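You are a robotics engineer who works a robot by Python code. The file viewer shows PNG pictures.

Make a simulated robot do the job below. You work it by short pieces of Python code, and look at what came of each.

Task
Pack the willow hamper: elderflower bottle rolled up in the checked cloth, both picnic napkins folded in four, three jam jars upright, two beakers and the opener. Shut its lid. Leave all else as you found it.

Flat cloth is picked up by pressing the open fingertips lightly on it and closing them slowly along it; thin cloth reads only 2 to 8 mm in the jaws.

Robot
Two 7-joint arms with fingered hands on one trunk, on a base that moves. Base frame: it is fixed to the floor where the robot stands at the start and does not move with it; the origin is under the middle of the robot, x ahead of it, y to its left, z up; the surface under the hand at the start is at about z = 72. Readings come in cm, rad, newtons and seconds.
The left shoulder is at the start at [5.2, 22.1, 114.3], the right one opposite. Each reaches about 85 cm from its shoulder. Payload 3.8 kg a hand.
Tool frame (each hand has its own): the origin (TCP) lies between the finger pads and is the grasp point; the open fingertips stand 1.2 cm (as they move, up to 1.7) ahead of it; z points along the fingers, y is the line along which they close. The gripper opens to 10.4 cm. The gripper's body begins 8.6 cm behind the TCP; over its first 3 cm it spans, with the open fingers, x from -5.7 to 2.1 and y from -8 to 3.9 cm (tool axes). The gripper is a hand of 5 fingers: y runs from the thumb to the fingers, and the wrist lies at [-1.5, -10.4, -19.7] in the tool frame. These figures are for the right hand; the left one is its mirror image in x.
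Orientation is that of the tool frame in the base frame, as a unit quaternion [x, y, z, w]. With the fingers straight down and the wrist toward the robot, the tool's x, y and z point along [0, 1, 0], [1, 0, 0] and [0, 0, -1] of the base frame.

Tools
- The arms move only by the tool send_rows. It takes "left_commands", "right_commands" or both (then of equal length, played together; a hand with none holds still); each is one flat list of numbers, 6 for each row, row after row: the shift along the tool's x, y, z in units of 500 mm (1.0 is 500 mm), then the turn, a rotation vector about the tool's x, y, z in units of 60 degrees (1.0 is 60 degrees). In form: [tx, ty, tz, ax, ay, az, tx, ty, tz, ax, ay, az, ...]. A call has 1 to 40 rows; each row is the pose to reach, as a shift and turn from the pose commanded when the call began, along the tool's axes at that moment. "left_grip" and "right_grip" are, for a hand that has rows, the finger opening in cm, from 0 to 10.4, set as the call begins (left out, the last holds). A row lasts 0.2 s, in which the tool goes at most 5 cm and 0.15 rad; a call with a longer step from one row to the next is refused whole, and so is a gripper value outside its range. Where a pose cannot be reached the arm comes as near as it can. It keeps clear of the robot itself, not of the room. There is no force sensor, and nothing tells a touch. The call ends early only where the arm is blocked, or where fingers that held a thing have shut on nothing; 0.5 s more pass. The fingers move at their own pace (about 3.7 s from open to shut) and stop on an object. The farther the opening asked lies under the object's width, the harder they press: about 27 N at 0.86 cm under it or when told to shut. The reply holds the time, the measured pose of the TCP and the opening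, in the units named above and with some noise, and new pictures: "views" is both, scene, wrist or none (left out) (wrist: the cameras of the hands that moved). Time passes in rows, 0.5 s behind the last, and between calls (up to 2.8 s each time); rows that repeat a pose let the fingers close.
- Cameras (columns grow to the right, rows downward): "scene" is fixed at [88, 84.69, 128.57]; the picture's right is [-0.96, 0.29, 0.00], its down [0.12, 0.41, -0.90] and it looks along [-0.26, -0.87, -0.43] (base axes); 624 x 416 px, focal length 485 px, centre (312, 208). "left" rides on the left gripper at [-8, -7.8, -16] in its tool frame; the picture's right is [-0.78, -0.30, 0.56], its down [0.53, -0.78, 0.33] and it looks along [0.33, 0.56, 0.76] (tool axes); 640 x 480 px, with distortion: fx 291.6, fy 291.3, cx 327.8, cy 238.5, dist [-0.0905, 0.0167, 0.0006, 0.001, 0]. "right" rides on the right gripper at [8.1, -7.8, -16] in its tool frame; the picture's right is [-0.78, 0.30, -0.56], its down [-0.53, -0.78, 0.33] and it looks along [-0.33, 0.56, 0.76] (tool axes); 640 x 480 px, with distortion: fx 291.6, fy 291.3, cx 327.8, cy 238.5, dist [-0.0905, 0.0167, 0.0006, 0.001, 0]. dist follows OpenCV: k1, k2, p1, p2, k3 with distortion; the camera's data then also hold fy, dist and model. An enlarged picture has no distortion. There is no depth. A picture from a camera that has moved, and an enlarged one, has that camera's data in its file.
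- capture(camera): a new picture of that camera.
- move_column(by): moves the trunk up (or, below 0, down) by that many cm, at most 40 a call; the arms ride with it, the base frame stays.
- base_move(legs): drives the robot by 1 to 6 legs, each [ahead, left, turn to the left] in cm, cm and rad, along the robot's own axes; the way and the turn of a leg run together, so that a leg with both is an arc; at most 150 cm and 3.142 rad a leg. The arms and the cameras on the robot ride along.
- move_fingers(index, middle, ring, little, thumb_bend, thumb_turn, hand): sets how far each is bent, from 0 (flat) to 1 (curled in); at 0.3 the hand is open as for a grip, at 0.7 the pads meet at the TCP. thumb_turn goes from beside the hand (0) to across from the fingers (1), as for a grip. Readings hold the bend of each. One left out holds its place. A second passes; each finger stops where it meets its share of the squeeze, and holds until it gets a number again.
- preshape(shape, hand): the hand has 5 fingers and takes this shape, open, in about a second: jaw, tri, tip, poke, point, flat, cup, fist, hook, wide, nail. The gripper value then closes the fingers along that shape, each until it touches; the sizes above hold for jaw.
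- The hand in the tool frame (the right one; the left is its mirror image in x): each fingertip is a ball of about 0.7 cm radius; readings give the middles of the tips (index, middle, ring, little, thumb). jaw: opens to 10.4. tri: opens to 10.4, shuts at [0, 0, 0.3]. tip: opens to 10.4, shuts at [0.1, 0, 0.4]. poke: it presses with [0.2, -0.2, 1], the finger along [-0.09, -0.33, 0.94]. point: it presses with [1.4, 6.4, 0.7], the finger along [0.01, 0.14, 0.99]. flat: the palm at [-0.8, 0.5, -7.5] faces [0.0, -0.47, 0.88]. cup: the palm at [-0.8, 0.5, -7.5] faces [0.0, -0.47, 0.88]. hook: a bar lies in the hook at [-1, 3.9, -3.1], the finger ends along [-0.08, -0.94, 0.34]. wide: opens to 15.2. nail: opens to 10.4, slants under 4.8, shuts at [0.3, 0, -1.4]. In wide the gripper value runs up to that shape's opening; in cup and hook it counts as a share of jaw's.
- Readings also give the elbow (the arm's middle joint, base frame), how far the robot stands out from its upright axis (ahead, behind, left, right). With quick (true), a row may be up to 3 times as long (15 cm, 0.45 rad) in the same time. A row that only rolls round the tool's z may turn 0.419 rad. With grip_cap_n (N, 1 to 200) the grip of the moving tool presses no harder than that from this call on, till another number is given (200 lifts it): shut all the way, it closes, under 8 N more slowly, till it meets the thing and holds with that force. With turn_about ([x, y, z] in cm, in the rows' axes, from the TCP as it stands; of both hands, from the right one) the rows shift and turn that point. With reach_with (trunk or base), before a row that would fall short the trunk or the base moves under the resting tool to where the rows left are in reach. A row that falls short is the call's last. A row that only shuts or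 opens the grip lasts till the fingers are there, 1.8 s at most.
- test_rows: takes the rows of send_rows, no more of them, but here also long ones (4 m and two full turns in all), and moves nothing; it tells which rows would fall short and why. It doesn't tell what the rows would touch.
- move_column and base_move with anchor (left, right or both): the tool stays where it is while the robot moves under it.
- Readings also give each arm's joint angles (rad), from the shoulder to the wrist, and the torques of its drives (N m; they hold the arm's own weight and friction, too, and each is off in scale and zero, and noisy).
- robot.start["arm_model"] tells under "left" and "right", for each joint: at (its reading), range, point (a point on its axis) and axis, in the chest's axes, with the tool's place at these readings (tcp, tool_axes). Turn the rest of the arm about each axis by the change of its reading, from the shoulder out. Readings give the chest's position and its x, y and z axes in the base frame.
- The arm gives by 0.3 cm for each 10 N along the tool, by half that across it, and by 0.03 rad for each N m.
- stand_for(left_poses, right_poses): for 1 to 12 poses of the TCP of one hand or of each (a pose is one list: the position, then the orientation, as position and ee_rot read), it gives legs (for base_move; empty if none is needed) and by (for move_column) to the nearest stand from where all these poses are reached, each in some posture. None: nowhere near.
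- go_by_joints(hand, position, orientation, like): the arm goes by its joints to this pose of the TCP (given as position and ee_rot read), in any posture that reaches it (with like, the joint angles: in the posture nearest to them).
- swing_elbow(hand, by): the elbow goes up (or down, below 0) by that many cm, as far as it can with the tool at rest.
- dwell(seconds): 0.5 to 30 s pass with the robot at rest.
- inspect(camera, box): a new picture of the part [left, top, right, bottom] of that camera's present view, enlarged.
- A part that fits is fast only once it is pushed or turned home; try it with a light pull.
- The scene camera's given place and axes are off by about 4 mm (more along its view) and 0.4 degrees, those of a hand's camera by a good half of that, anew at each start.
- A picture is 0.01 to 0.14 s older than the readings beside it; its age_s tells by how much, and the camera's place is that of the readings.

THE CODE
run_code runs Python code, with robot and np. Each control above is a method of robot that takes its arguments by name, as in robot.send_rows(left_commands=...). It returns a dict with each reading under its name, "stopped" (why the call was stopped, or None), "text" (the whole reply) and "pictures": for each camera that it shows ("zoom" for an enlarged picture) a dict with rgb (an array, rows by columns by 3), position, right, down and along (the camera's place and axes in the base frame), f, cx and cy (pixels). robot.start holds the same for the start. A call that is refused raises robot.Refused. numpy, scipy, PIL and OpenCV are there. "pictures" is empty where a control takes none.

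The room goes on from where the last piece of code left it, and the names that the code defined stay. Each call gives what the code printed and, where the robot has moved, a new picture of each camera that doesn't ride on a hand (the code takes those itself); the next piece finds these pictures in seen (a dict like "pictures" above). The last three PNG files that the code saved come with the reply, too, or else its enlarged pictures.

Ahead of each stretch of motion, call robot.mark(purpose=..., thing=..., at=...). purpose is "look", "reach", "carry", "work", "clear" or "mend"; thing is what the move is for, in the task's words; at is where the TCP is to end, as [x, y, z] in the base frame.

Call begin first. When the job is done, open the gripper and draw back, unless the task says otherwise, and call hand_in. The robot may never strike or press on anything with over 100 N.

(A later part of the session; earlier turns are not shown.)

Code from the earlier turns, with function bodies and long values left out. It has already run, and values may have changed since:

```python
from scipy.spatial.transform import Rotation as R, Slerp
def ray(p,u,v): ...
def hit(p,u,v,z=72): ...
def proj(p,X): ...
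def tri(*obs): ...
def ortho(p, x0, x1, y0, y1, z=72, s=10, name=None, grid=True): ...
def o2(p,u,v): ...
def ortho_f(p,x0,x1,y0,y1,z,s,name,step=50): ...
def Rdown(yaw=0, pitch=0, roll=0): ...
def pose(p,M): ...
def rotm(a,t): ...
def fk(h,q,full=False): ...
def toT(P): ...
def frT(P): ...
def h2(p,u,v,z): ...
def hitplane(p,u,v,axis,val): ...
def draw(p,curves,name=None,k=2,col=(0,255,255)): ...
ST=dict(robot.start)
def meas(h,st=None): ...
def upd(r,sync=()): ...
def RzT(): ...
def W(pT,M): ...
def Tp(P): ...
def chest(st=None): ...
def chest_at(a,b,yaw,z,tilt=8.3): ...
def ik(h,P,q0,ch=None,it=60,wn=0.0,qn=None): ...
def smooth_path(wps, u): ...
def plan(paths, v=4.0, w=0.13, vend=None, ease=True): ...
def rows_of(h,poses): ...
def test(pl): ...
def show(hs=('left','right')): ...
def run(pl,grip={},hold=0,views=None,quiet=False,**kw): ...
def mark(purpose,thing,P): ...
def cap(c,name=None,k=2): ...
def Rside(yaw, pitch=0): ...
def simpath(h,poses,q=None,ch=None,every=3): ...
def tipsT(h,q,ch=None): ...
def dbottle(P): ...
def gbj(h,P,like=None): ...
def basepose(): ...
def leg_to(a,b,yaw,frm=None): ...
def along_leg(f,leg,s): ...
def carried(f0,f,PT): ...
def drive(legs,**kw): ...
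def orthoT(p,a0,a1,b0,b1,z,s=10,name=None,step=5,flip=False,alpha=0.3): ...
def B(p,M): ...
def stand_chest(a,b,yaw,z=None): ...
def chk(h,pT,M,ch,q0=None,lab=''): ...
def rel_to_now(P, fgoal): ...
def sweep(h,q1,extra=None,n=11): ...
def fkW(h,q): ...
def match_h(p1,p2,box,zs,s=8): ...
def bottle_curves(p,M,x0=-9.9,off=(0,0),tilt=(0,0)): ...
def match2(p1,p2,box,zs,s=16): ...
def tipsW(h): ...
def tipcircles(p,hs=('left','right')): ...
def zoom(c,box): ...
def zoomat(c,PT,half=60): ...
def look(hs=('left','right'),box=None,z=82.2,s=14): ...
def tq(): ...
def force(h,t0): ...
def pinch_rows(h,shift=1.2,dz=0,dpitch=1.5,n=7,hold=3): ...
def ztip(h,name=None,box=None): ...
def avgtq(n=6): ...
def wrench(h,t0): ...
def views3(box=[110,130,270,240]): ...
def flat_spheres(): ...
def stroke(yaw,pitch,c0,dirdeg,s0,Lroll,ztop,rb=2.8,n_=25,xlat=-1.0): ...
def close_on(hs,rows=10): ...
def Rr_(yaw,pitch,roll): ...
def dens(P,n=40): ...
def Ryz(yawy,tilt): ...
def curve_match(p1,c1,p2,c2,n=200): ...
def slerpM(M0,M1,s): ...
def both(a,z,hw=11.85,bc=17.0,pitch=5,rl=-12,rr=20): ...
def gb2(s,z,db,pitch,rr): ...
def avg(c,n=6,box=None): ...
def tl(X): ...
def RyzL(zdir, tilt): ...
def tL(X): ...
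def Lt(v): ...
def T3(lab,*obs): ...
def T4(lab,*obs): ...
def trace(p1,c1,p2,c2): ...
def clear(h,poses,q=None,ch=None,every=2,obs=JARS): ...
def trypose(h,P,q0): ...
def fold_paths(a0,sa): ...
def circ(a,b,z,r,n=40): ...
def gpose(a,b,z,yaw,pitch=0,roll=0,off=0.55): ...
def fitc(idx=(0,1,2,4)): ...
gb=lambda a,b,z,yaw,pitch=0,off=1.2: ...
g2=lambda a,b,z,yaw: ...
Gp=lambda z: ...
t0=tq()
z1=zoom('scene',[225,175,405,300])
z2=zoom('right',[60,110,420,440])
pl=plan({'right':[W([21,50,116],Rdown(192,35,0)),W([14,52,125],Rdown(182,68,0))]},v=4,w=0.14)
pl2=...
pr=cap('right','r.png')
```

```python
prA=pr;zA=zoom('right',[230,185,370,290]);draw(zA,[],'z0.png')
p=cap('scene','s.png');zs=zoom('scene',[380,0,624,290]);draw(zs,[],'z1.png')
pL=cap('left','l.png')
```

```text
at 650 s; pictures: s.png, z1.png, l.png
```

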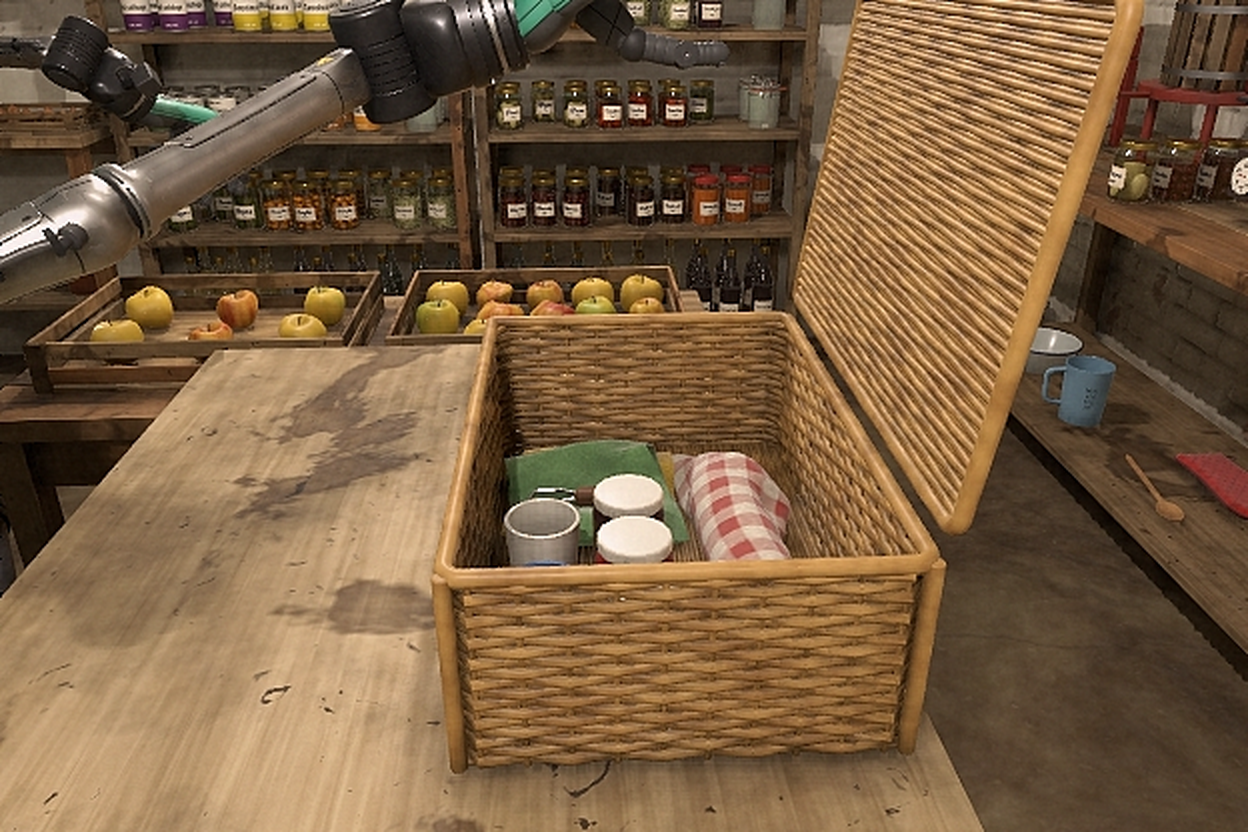

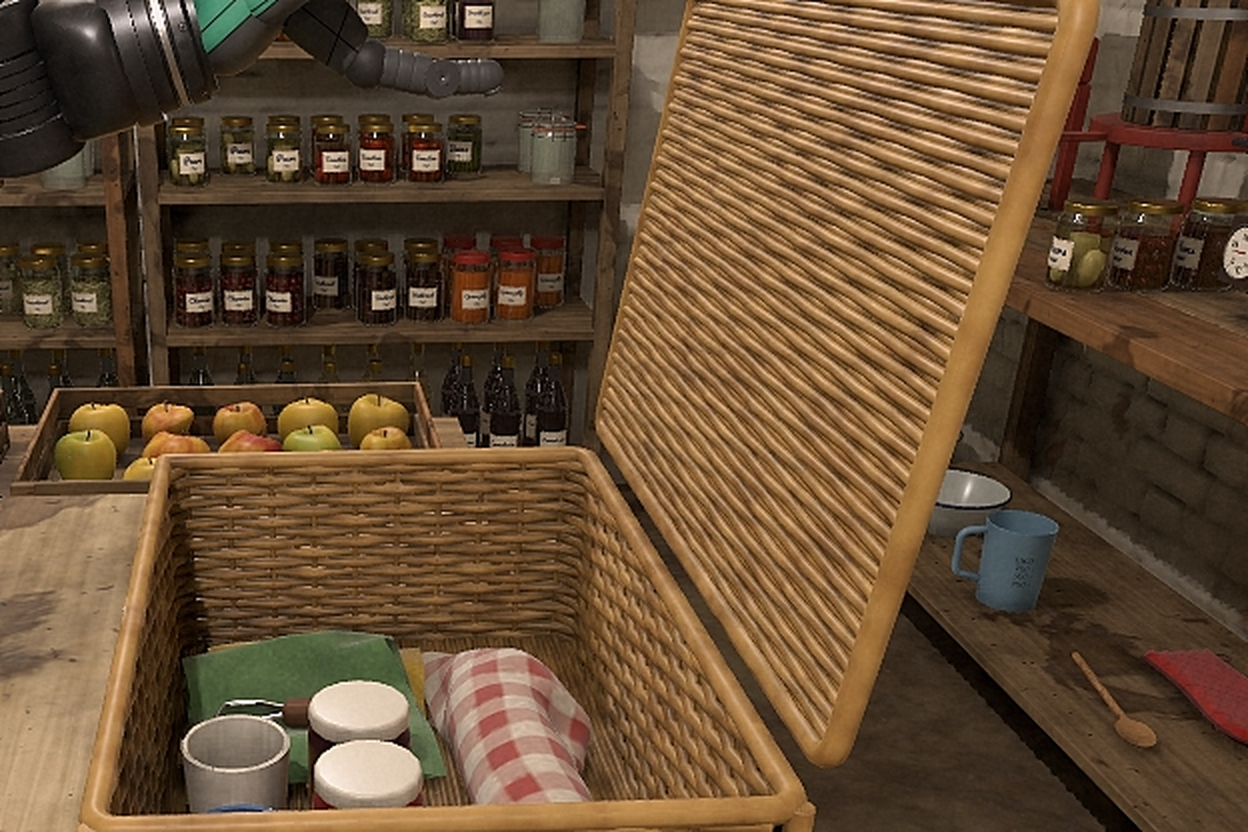

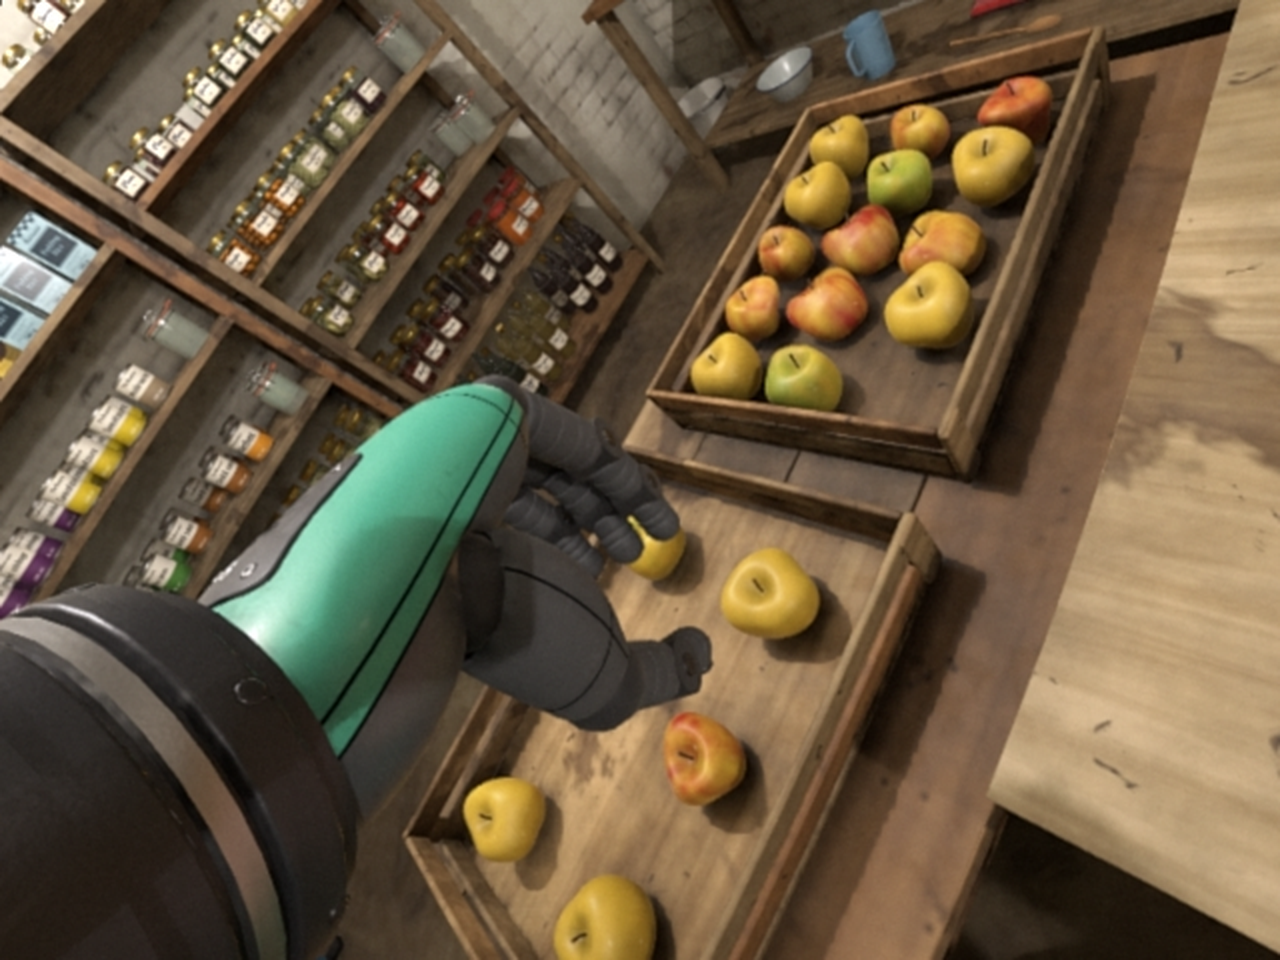

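View /tmp/z0.png

```text
The path /tmp/z0.png does not exist. Please provide a valid path.
```

```python
import os;print(os.getcwd())
draw(zA,[],'z0.png')
print('near side tube centre (scene, b=73):',[hitplane(*o2(p,*uv),1,73).round(1) for uv in [(953,523),(1040,265),(1130,10)]])
print('far side (b=32):',[hitplane(*o2(p,*uv),1,32).round(1) for uv in [(797,300),(862,5)]])
print('back rim corner',hitplane(*o2(p,930,555),1,73).round(1),'front',hitplane(*o2(p,445,575),1,73).round(1))
print('top-left corner right cam',[hitplane(*o2(prA,222,300),1,b).round(1) for b in (31.5,32,32.5)])
for a in (-1,-2,-3,-4): print(a,'bar',[hitplane(*o2(prA,*uv),0,a).round(1) for uv in [(525,470),(557,441),(600,465),(635,490)]],'edge',hitplane(*o2(prA,520,485),0,a).round(1))
```

```text
/workdir/runs/start0
near side tube centre (scene, b=73): [array([ 3. , 73. , 98.4]), array([  0.6,  73. , 114. ]), array([ -1.4,  73. , 126.3])]
far side (b=32): [array([ 2.7, 32. , 98.5]), array([ -0.9,  32. , 124.9])]
back rim corner [ 4.1 73.  96.2] front [32.9 73.  96.2]
top-left corner right cam [array([ -0.2,  31.5, 126.9]), array([  1. ,  32. , 126.7]), array([  2.3,  32.5, 126.6])]
-1 bar [array([ -1. ,  48.5, 128. ]), array([ -1. ,  49.2, 130.4]), array([ -1. ,  52.1, 130.6]), array([ -1. ,  54.8, 130.5])] edge [ -1.   48.8 127.1]
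-2 bar [array([ -2. ,  48.7, 128.1]), array([ -2. ,  49.3, 130.6]), array([ -2. ,  52.3, 130.8]), array([ -2. ,  55.1, 130.7])] edge [ -2.   48.9 127.2]
-3 bar [array([ -3. ,  48.8, 128.2]), array([ -3. ,  49.5, 130.8]), array([ -3. ,  52.6, 131. ]), array([ -3. ,  55.4, 130.9])] edge [ -3.   49.  127.3]
-4 bar [array([ -4. ,  48.9, 128.3]), array([ -4. ,  49.6, 131. ]), array([ -4. ,  52.8, 131.2]), array([ -4. ,  55.7, 131.1])] edge [ -4.   49.1 127.4]
at 650 s; pictures: z0.png
```

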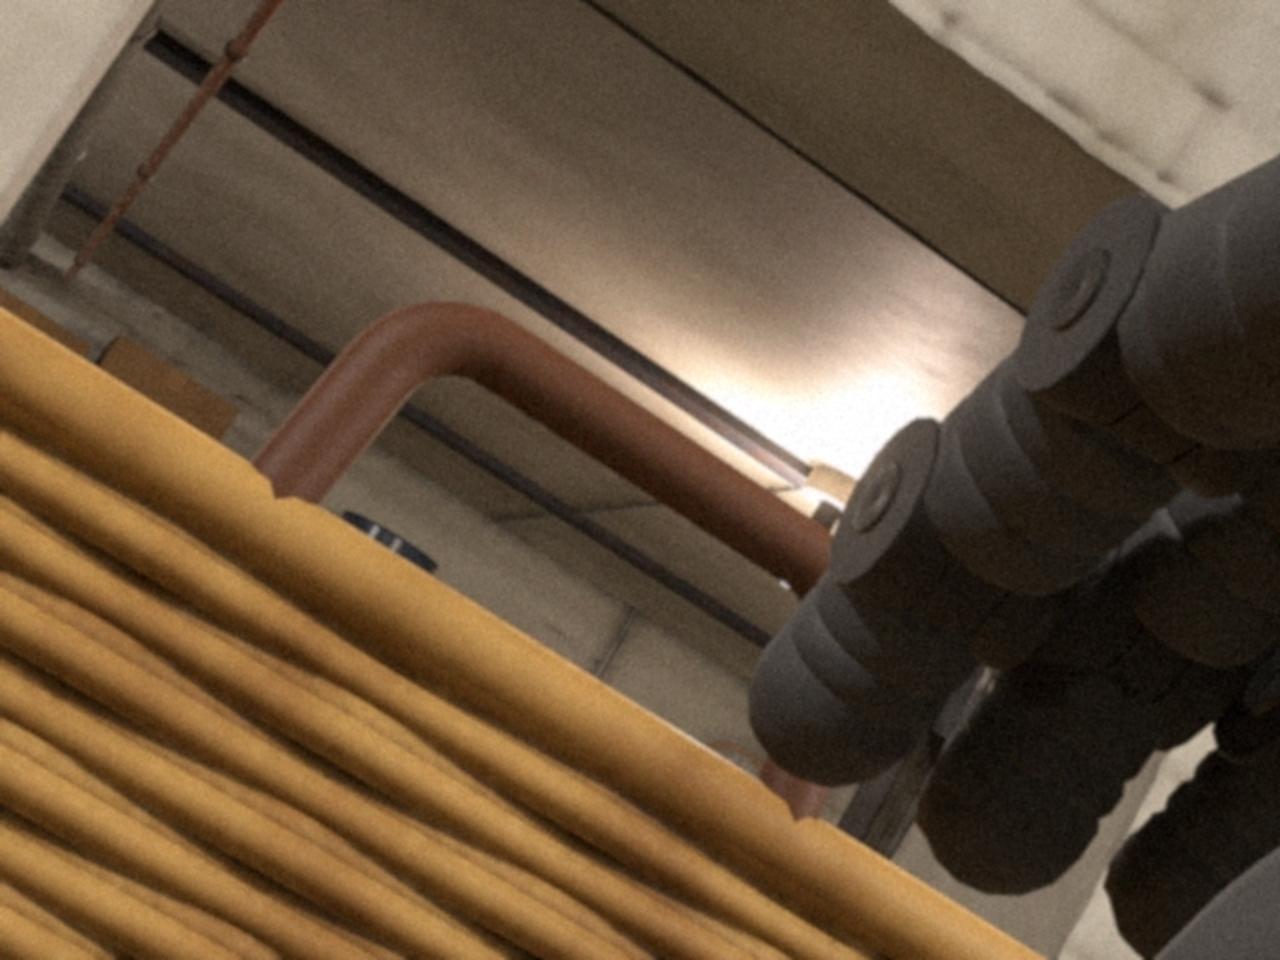

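```python
print('posts',[hitplane(*o2(zA,*uv),0,-1.6).round(1) for uv in [(290,485),(795,800)]],'bar edges',[hitplane(*o2(zA,*uv),0,-2).round(2) for uv in [(660,425),(620,470)]])
for pit in (50,42,35,28,20):
    P=W([-2.3,53,130],Rdown(180,pit,0))
    print(pit,end=' ');test(plan({'right':[P]}))
    r=robot.stand_for(right_poses=[list(map(float,np.r_[P[0],R.from_matrix(P[1]).as_quat()]))]);print('   ',r.get('legs'),r.get('by'))
```

```text
posts [array([ -1.6,  48.7, 127.6]), array([ -1.6,  56.7, 127.6])] bar edges [array([ -2.  ,  52.47, 131.03]), array([ -2.  ,  52.32, 130.21])]
50 6 rows: right hand would fall short: row 6 (row 6: the arm is stretched; short by 0.8 cm and 0.017 rad; no clear posture reaches the last pose from here; it does with the base 10.0 cm ahead and 0.0 to the left; with reach_with the robot looks for a place from which the rows are in reach)
    [[0.0, -15.0, 0.0], [0.0, 0.0, 0.524]] 0.0
42 6 rows: right hand would fall short: row 5, 6 (row 5: the arm is stretched; short by 0.8 cm and 0.017 rad; no clear posture reaches the last pose from here; it does with the base 10.0 cm ahead and 0.0 to the left; with reach_with the robot looks for a place from which the rows are in reach)
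    [[0.0, -15.0, 0.0], [0.0, 0.0, 0.524]] 0.0
35 6 rows: right hand would fall short: row 5, 6 (row 5: the arm is stretched; short by 1.9 cm and 0.07 rad; no clear posture reaches the last pose from here; it does with the base 10.0 cm ahead and 0.0 to the left and the trunk moved by 15.0; with reach_with the robot looks for a place from which the rows are in reach)
    [[0.0, -15.0, 0.0], [0.0, 0.0, 0.524]] 0.0
28 7 rows: right hand would fall short: row 6, 7 (row 6: the arm is stretched; short by 3.1 cm and 0.122 rad; no clear posture reaches the last pose from here; it does with the base 20.0 cm ahead and 0.0 to the left; with reach_with the robot looks for a place from which the rows are in reach)
    [[0.0, -7.5, 0.0], [0.0, 0.0, 1.047]] 20.0
20 8 rows: right hand would fall short: row 6, 7, 8 (row 6: the arm is stretched; short by 1.8 cm and 0.087 rad; no clear posture reaches the last pose from here; it does with the base 20.0 cm ahead and 0.0 to the left; with reach_with the robot looks for a place from which the rows are in reach)
    [[0.0, -7.5, 0.0], [0.0, 0.0, 1.047]] 20.0
at 650 s; pictures: scene
```

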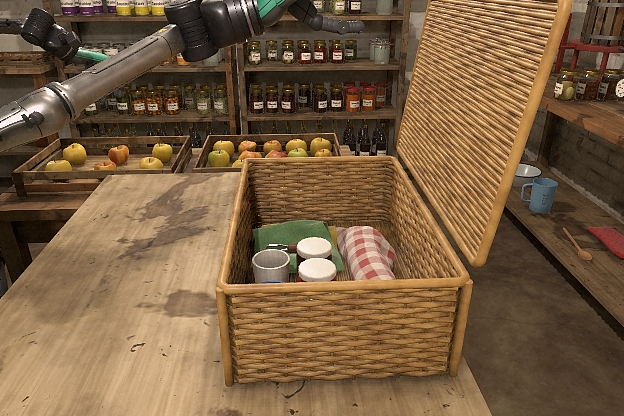

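```python
show()
ps=cap('scene','s.png'); pr=cap('right','r.png')
```

```text
left T [ 68.26  -8.86 101.  ] err [ 0.09 -0.01 -0.02] 0.000 grip 3.23 bend [0.57, 0.57, 0.58, 0.58, 0.57, 1.0] q [ 2.38  1.39 -2.13  2.34  0.93 -1.33  1.34] elb [109.9   -9.57 118.21]
right T [ 14.12  52.09 125.03] err [0.12 0.09 0.03] 0.004 grip 3.14 bend [0.58, 0.59, 0.59, 0.59, 0.58, 1.0] q [ 1.33  1.37 -0.91  1.76 -0.1  -0.83  1.41] elb [ 58.34  76.9  113.32]
at 650 s; pictures: s.png, r.png
```

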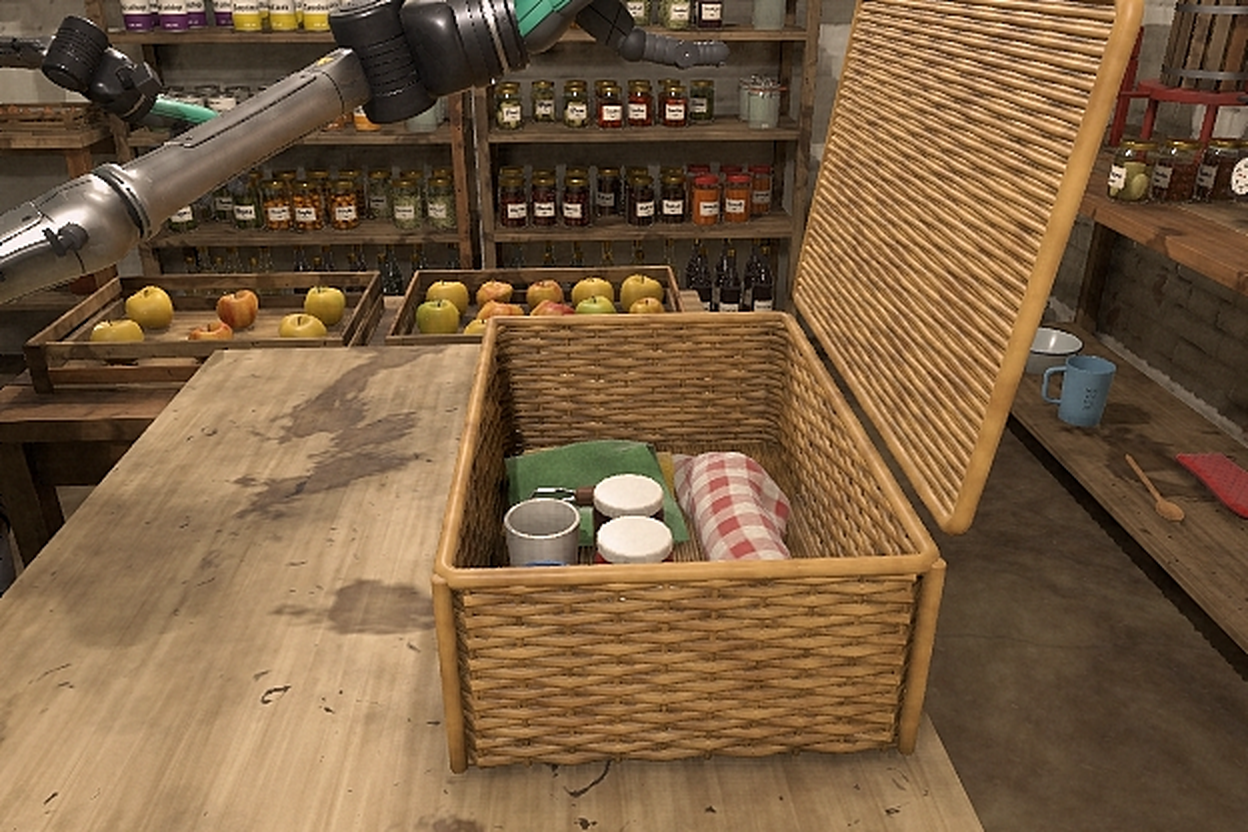

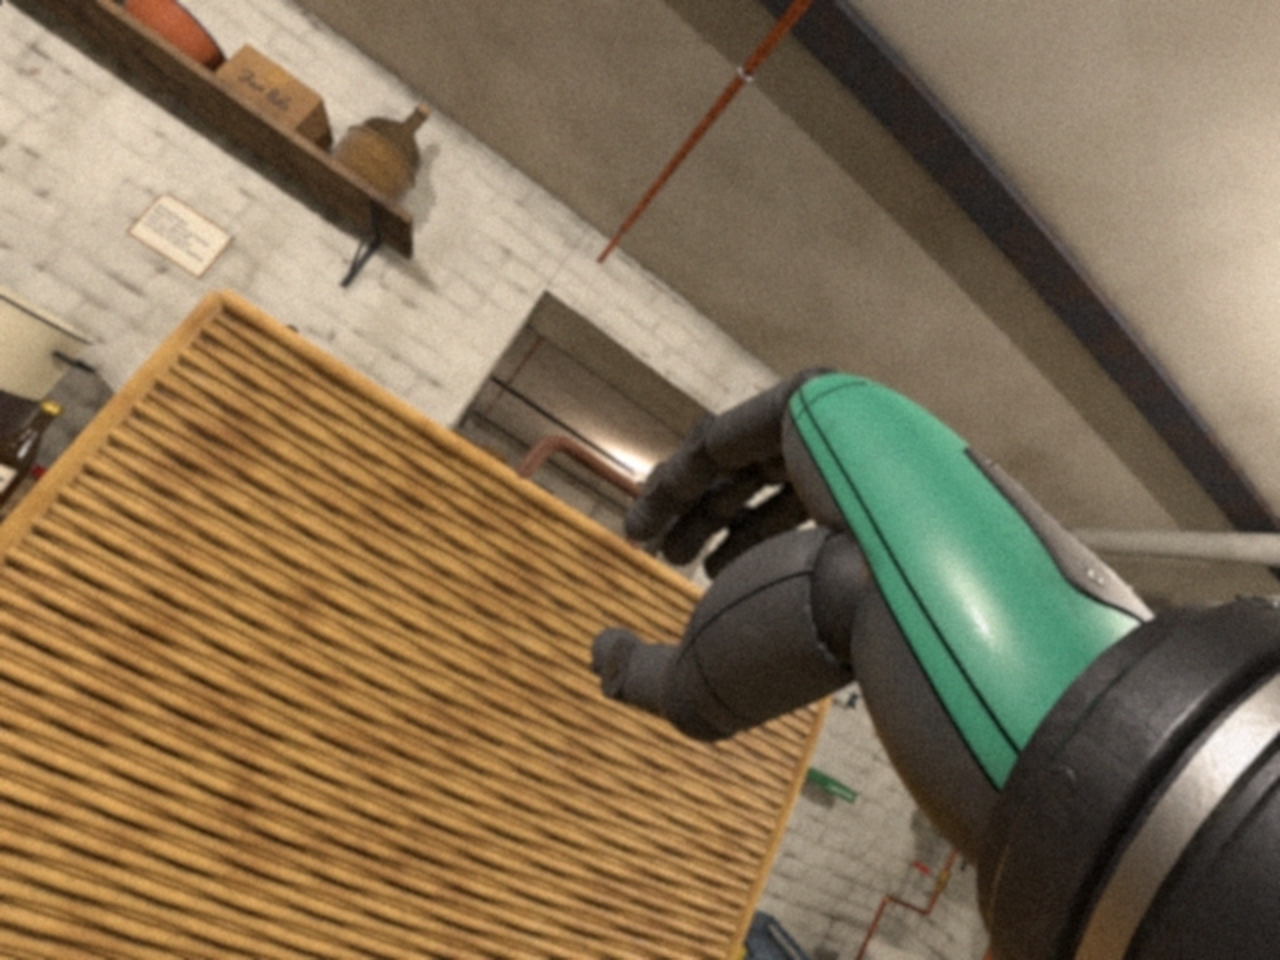

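```python
Hh=np.array([3.5,97.6]);Bar0=np.array([-2.0,130.6]);Rb=np.linalg.norm(Bar0-Hh);ph0=np.degrees(np.arctan2(*(Bar0-Hh)[::-1]));print(Rb,ph0)
def lidpose(phi,pitch,b=52.0,dz=-1.0,dy=0.0,Rr=None,yaw=180):
    Rr=Rb if Rr is None else Rr
    M=Rdown(yaw,pitch,0);bar=np.array([Hh[0]+Rr*np.cos(np.radians(phi)),b,Hh[1]+Rr*np.sin(np.radians(phi))])
    return W(bar-M@np.array([0,dy,dz]),M)
for pt in (62,56,50,44):
    P=lidpose(ph0,pt);print(pt,toT(P[0]))
    r=robot.test_rows(right_commands=rows_of('right',[P]));print(r['text'])
print({k:v for k,v in ST.items() if 'chest' in k or 'trunk' in k or 'column' in k})
print(ST['text'][-1500:])
```

```text
33.455193916640205 99.46232220802563
62 [ -2.88  52.   130.13]
every row is in reach
right fingertips at the last pose, as now bent (base frame): [[43.6, 23.9, 131.9], [43.9, 25.6, 131.9], [44.6, 27.1, 132.2], [45.9, 28.4, 132.8], [45.8, 24.0, 128.0]]
56 [ -2.83  52.   130.04]
right hand would fall short: row 1 (row 1: the arm is stretched; short by 0.4 cm and 0.0 rad; no clear posture reaches the last pose from here; it does with the base 10.0 cm ahead and 0.0 to the left; with reach_with the robot looks for a place from which the rows are in reach)
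right fingertips at the last pose, as now bent (base frame): [[43.4, 23.9, 131.6], [43.8, 25.6, 131.6], [44.4, 27.2, 132.0], [45.7, 28.4, 132.7], [46.1, 23.9, 128.0]]
50 [ -2.77  52.   129.96]
right hand would fall short: row 1 (row 1: the arm is stretched; short by 1.3 cm and 0.017 rad; no clear posture reaches the last pose from here; it does with the base 10.0 cm ahead and 0.0 to the left; with reach_with the robot looks for a place from which the rows are in reach)
right fingertips at the last pose, as now bent (base frame): [[43.3, 24.0, 131.4], [43.7, 25.6, 131.4], [44.3, 27.2, 131.7], [45.5, 28.5, 132.6], [46.4, 23.9, 128.0]]
44 [ -2.69  52.   129.88]
right hand would fall short: row 1 (row 1: the arm is stretched; short by 2.0 cm and 0.052 rad; no clear posture reaches the last pose from here; it does with the base 10.0 cm ahead and 0.0 to the left; with reach_with the robot looks for a place from which the rows are in reach)
right fingertips at the last pose, as now bent (base frame): [[43.3, 24.0, 131.1], [43.6, 25.6, 131.1], [44.2, 27.2, 131.5], [45.3, 28.5, 132.4], [46.6, 23.8, 128.1]]
{'trunk travel left (down, up)': [-22.4, 23.2], 'chest position': [136.75, -9.32, 115.22], 'chest axes': [[-0.9448, -0.2958, -0.141], [0.2988, -0.9543, 0.0], [-0.1345, -0.0421, 0.99]]}
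time: 650.3
left_position: [100.94, -50.85, 101.0]
left_ee_rot: [0.886, -0.456, -0.038, 0.077]
left_grip_width: 3.23
left_shape: jaw
left_bend: [0.57, 0.57, 0.58, 0.58, 0.57, 1.0]
left_fingertips: [[-0.61, 2.28, 0.36], [1.14, 2.35, 0.4], [2.76, 2.48, 0.01], [4.29, 2.52, -1.2], [0.03, -2.39, 0.29]]
left_joint angles: [2.382, 1.391, -2.126, 2.344, 0.934, -1.33, 1.337]
left_joint torques: [10.35, -4.05, 6.02, -1.6, -1.03, 0.48, -0.35]
left_elbow: [141.41, -60.7, 118.21]
right_position: [61.53, 20.51, 125.03]
right_ee_rot: [-0.528, 0.64, 0.431, -0.356]
right_grip_width: 3.14
right_shape: jaw
right_bend: [0.58, 0.59, 0.59, 0.59, 0.58, 1.0]
right_fingertips: [[0.57, 2.19, 0.43], [-1.1, 2.2, 0.44], [-2.76, 2.3, 0.02], [-4.31, 2.4, -1.21], [-0.02, -2.32, 0.3]]
right_joint angles: [1.33, 1.367, -0.909, 1.763, -0.105, -0.827, 1.405]
right_joint torques: [10.2, 4.76, 9.25, 1.55, -0.75, 0.54, 0.14]
right_elbow: [110.12, 34.99, 113.32]
right joints allow a turn about the tool's z of: [3.316, -0.524]
trunk travel left (down, up): [-22.4, 23.2]
robot x, y, heading: [137.6, -8.95, -2.841]
stands out: [67.0, 36.0, 57.0, 57.0]
chest position: [136.75, -9.32, 115.22]
chest axes: [[-0.9448, -0.2958, -0.141], [0.2988, -0.9543, 0.0], [-0.1345, -0.0421, 0.99]]
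at 650 s; pictures: scene
```

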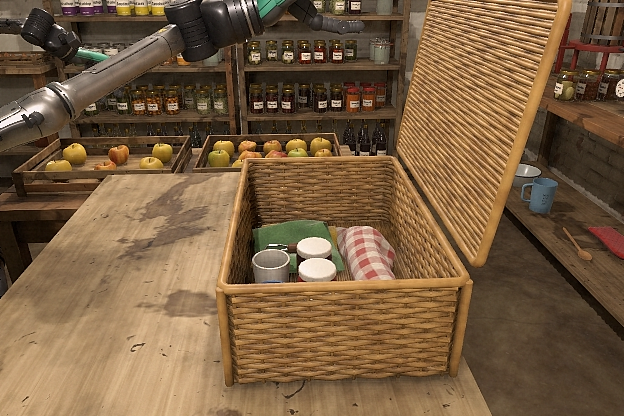

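```python
p_far=pr
Pg=lidpose(ph0,62,dz=-0.9,dy=-0.2);Ppre=lidpose(ph0,62,dz=4.0,dy=-0.2)
print(toT(Pg[0]),toT(Ppre[0]))
pl=plan({'right':[Ppre]},v=3.5);test(pl)
mark('reach','hamper lid',Pg[0])
run(pl,grip={'right':2.4},hold=1)
p_near=cap('right','r.png')
barc=np.array([[Bar0[0],b,Bar0[1]] for b in np.linspace(48.7,56.7,5)]);tub=np.array([[-1.4,b,127.1] for b in np.linspace(31,74,30)])
```

```text
[ -2.89  52.   130.35] [  1.44  52.   132.65]
6 rows: every row is in reach
right T [  1.51  52.1  132.7 ] err [0.08 0.1  0.05] 0.002 grip 2.31 bend [0.61, 0.61, 0.61, 0.61, 0.61, 1.0] q [ 1.78  0.86 -0.98  0.88  0.2  -0.55  0.81] elb [ 51.32  63.95 117.7 ]
at 652 s; pictures: scene, r.png
```

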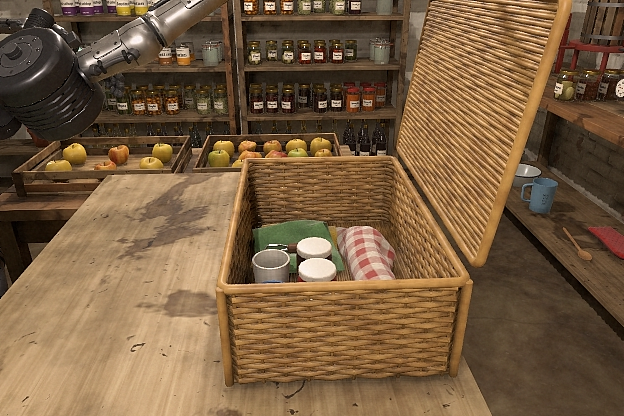

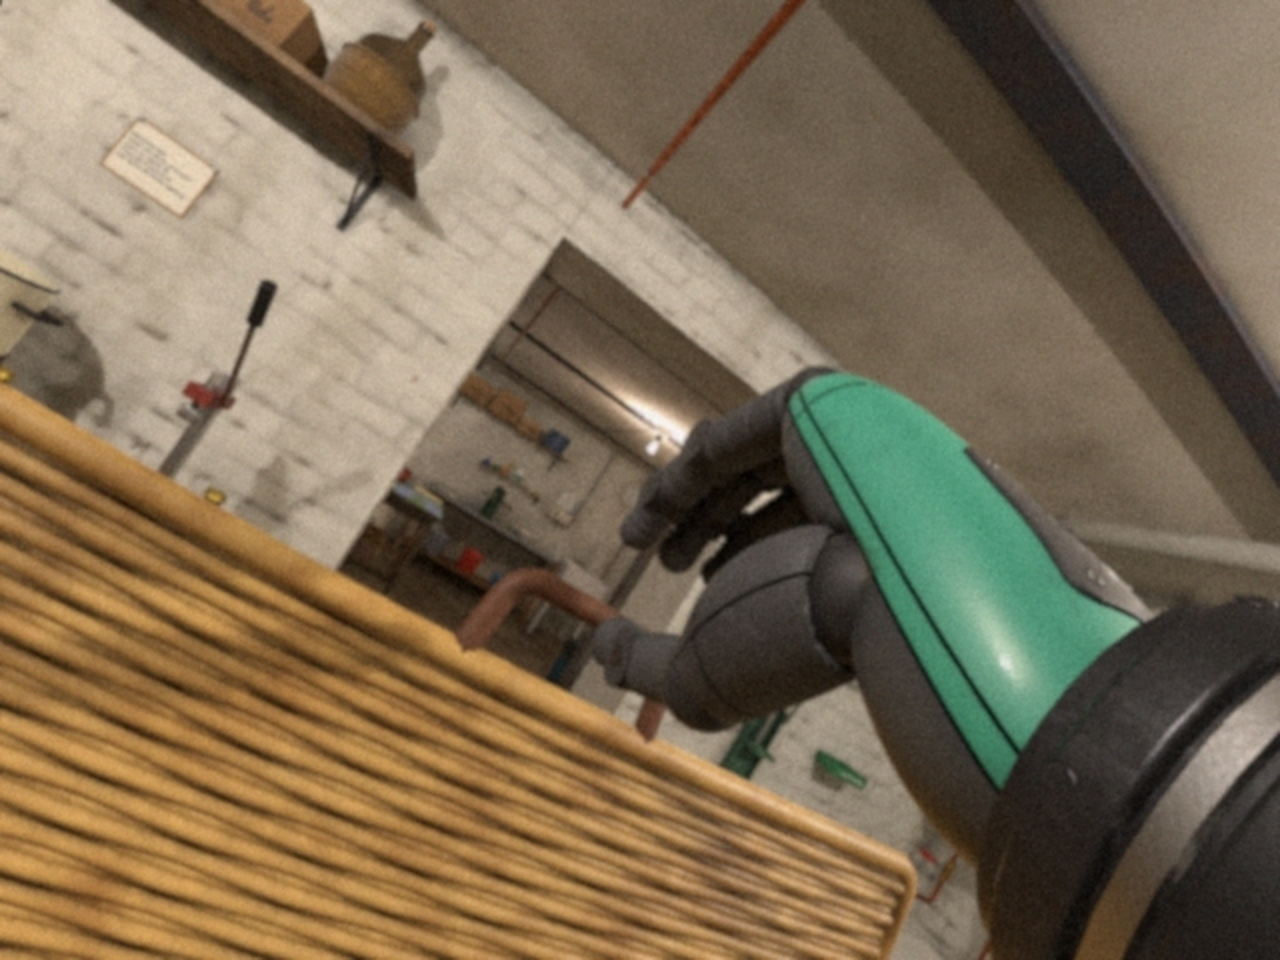

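```python
z1=zoom('right',[210,235,370,395])
def loopc(B,b0=48.7,b1=56.7,T=(-1.4,127.1)):
    pts=[[T[0],b0,T[1]],[B[0],b0,B[1]],[B[0],b1,B[1]],[T[0],b1,T[1]]]
    pts=np.concatenate([np.linspace(p,q,8) for p,q in zip(pts[:-1],pts[1:])])
    return np.array([frT(x) for x in pts])
tubB=np.array([frT(x) for x in tub])
cur=[loopc(Bar0),tubB]+[[t] for t in tipsW('right')]
print(z1['rgb'].shape)
draw(z1,cur,'z.png',k=2);draw(p_near,cur,'n.png');draw(p_far,cur[:2],'f.png');
T4('corner',o2(p_far,553,443),o2(p_near,525,578))
```

```text
(480, 640, 3)
corner [ -2.   49.3 130.4] [0.09, 0.09]
at 652 s; pictures: z.png, n.png, f.png
```

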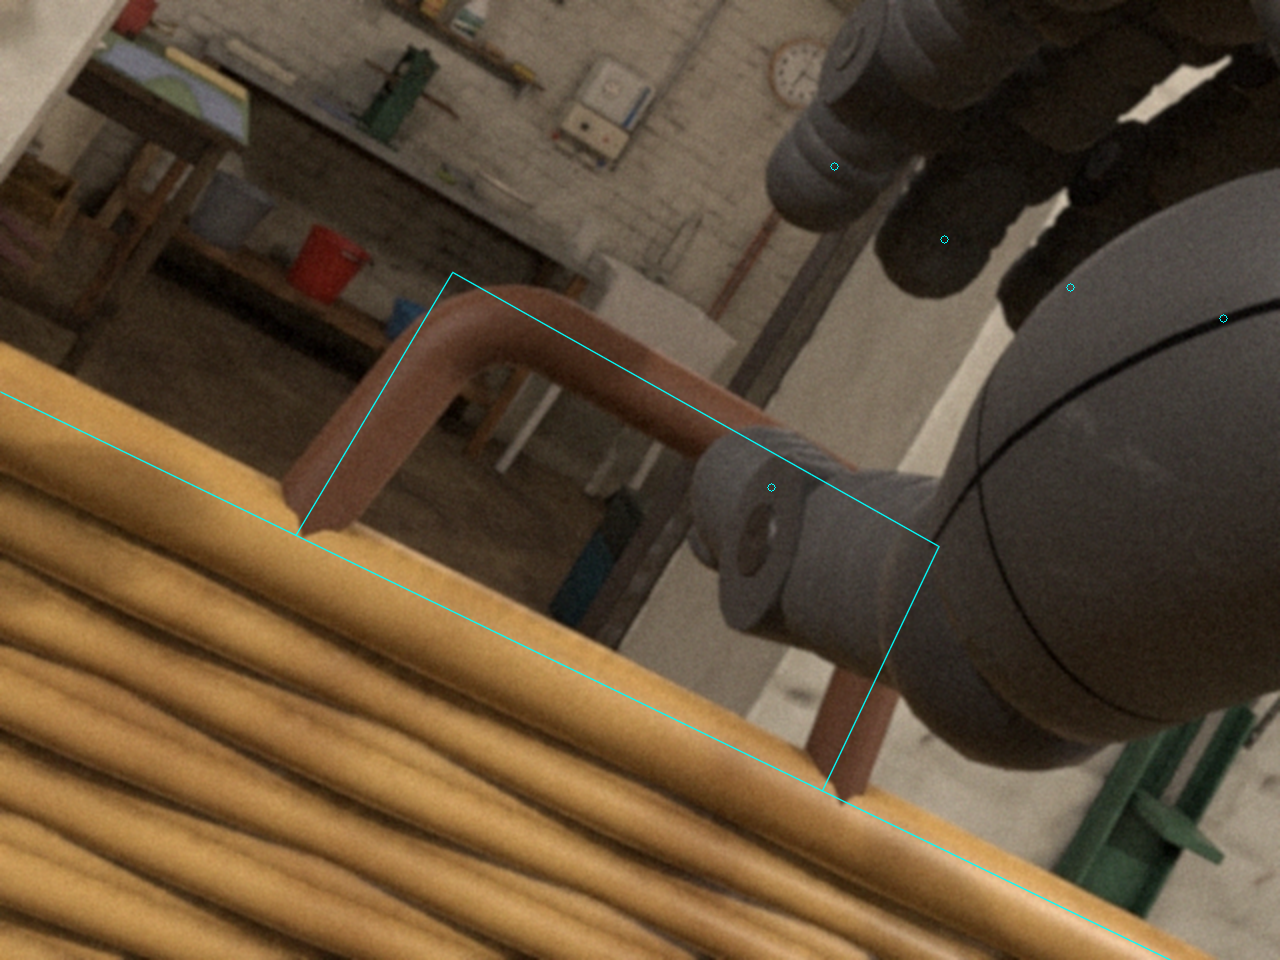

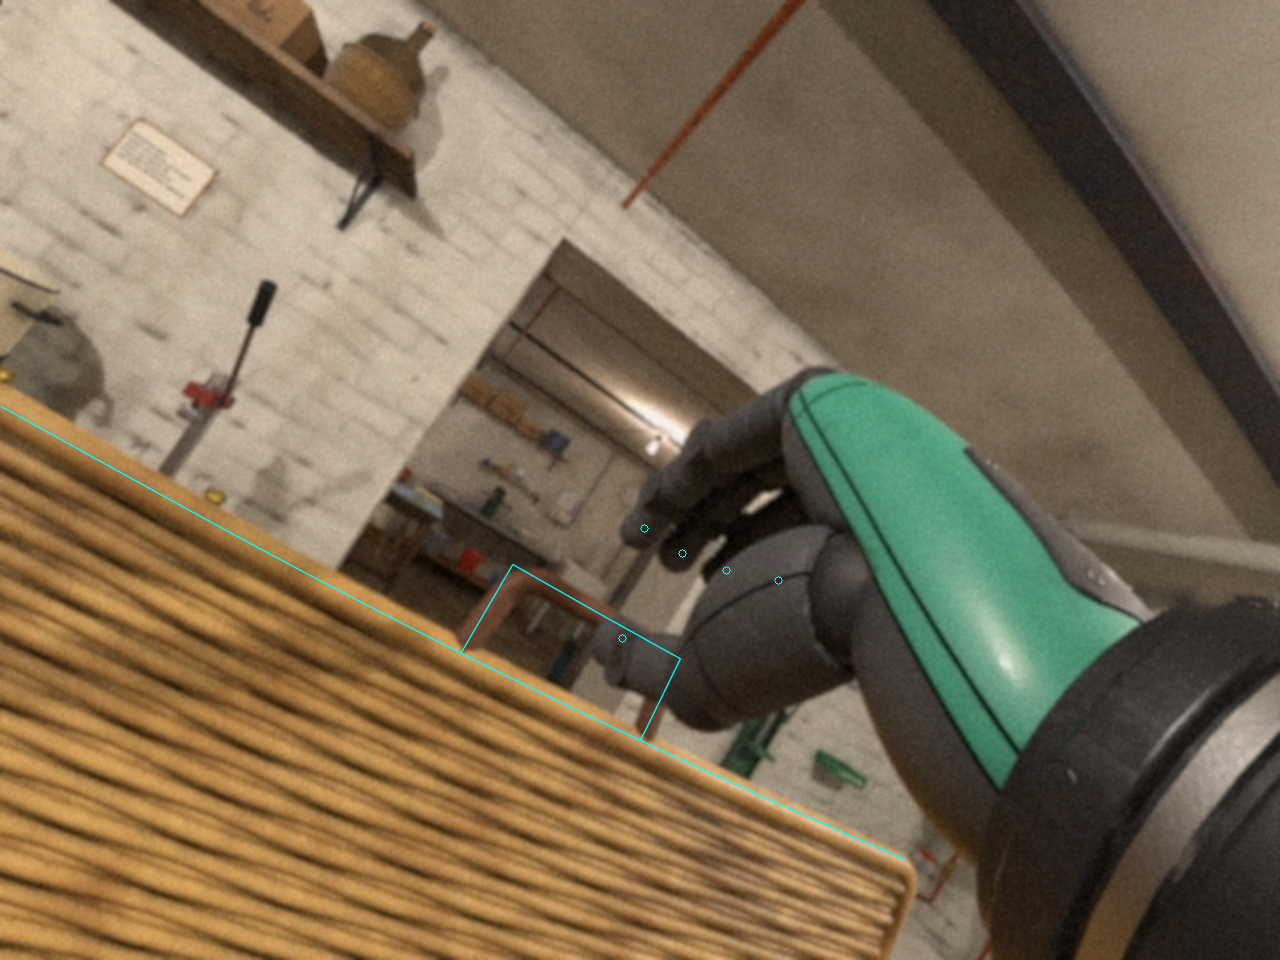

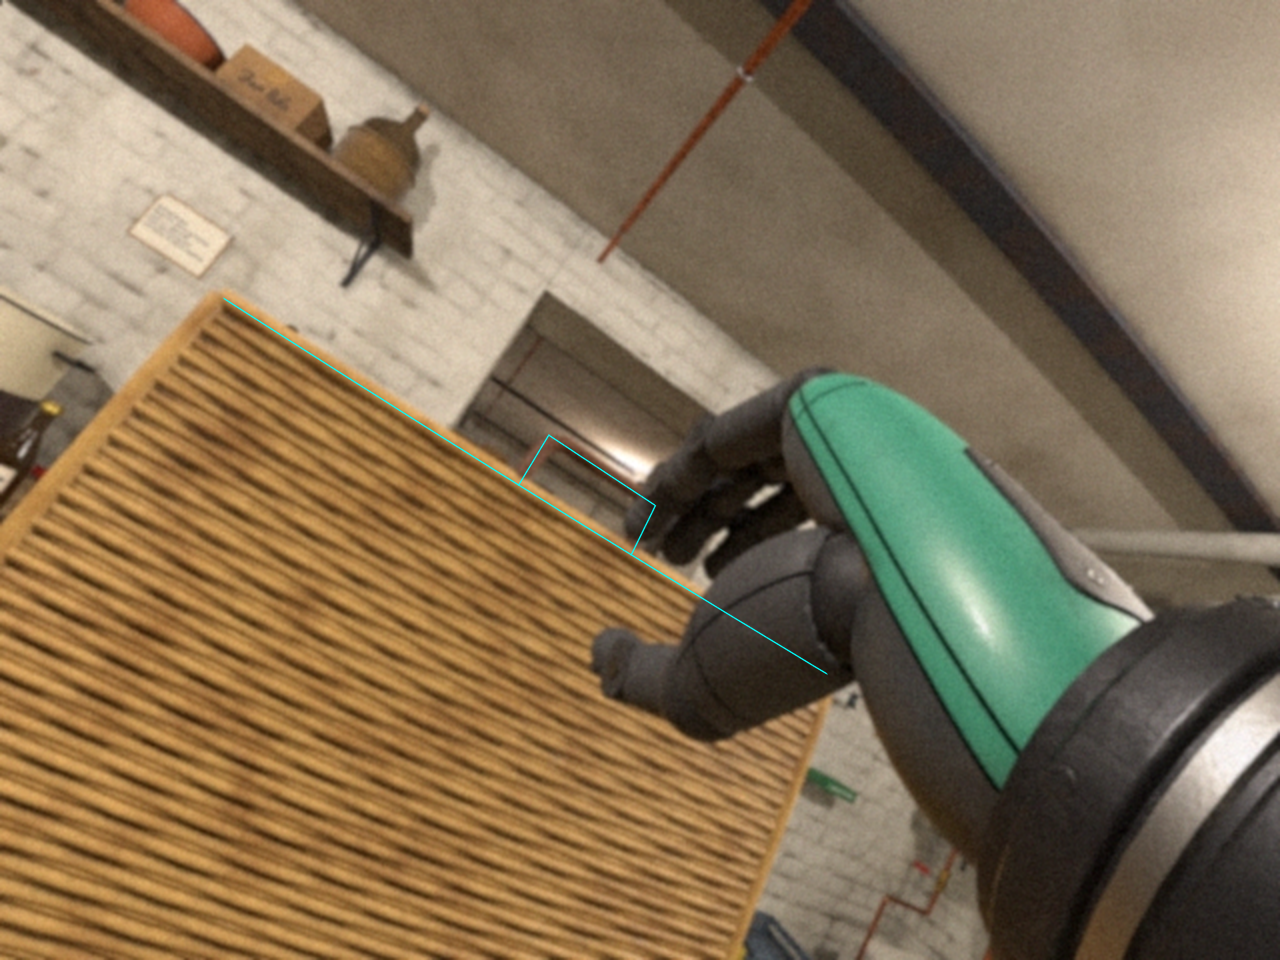

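```python
def pit(phi): return float(np.interp(phi,[0,30,55,72,86,93,ph0],[68,55,45,41,43,52,62]))
Pg=lidpose(ph0,62,dz=-0.9,dy=-0.45)
phs=[ph0,93,86,79,72,64,55,45,35,25,15,7,0]
arc=[Pg]+[lidpose(f,pit(f),dz=-0.9) for f in phs]
r=robot.test_rows(right_commands=rows_of('right',arc));print(r['text'])
clear('right',arc,every=1,obs={});
```

```text
right hand would fall short: row 11, 12, 13, 14 (row 11: joint 4 at its end (1 is at the shoulder); short by 1.3 cm and 0.017 rad; another posture of the arm reaches the last pose; with reach_with the robot looks for a place from which the rows are in reach)
right fingertips at the last pose, as now bent (base frame): [[81.9, 15.2, 98.9], [82.3, 16.9, 98.9], [83.0, 18.5, 99.1], [84.3, 19.7, 99.7], [83.5, 15.5, 95.3]]
0 [ 1.94  0.54 -1.02  0.19  0.24 -0.2   0.67] e0.1 elb [ 51.2  55.2 122.2] wr [ 19.4  53.5 130.6] cam [ 14.8  43.9 131.2]
1 [ 1.98  0.47 -1.    0.04  0.32 -0.13  0.55] e0.0 elb [ 51.8  53.4 123.4] wr [ 19.5  53.5 130.2] cam [ 15.   43.9 130.8]
2 [ 2.08  0.45 -0.87  0.03  0.54 -0.4   0.16] e1.9 elb [ 52.8  53.6 126.2] wr [ 21.2  53.4 135.5] cam [ 18.5  43.9 134.2]
3 [ 2.16  0.44 -0.85  0.03  0.54 -0.67  0.1 ] e3.1 elb [ 53.8  53.7 128.4] wr [ 23.   53.3 140.1] cam [ 21.8  43.9 136.7]
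4 [ 2.2   0.42 -0.83  0.03  0.52 -0.78  0.09] e5.8 elb [ 54.4  53.7 129.5] wr [ 24.1  53.1 142.3] cam [ 25.8  43.9 136.4]
5 [ 2.24  0.41 -0.79  0.03  0.48 -0.9   0.08] e8.3 elb [ 55.   53.7 130.4] wr [ 25.1  52.9 144.2] cam [ 29.6  43.9 135.7]
6 [ 2.26  0.4  -0.74  0.03  0.42 -0.98  0.08] e11.8 elb [ 55.4  53.6 131. ] wr [ 25.8  52.5 145.4] cam [ 34.2  43.9 133.4]
7 [ 2.27  0.38 -0.68  0.03  0.34 -1.05  0.08] e15.7 elb [ 55.6  53.4 131.3] wr [ 26.2  51.8 146. ] cam [ 38.9  43.9 130.2]
8 [ 2.25  0.37 -0.59  0.03  0.23 -1.08  0.11] e20.4 elb [ 55.5  53.  131. ] wr [ 25.8  50.6 145.2] cam [ 43.7  43.9 125.3]
9 [ 2.18  0.33 -0.49  0.03  0.07 -1.08  0.19] e25.0 elb [ 54.9  51.9 129.8] wr [ 24.7  47.8 142.3] cam [ 47.7  43.9 119.6]
10 [ 1.83  0.04 -0.76  0.03 -0.54 -1.15  1.17] e29.1 elb [ 55.1  41.4 120.3] wr [ 25.6  27.2 122.9] cam [ 50.7  43.9 113.4]
11 [ 1.    0.25 -1.28  0.03 -1.38 -1.51  2.92] e27.0 elb [57.9 49.2 96.5] wr [32.6 45.8 75.6] cam [ 52.8  43.9 106.6]
12 [ 0.88  0.25 -1.15  0.03 -1.54 -1.62  3.  ] e24.4 elb [59.7 50.5 94.1] wr [36.9 48.6 70.3] cam [ 53.7  43.9 101. ]
13 [ 0.81  0.23 -1.09  0.03 -1.59 -1.68  3.  ] e21.8 elb [61.1 50.7 92.7] wr [40.3 49.  67.3] cam [53.9 43.9 96. ]
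at 652 s; pictures: scene
```

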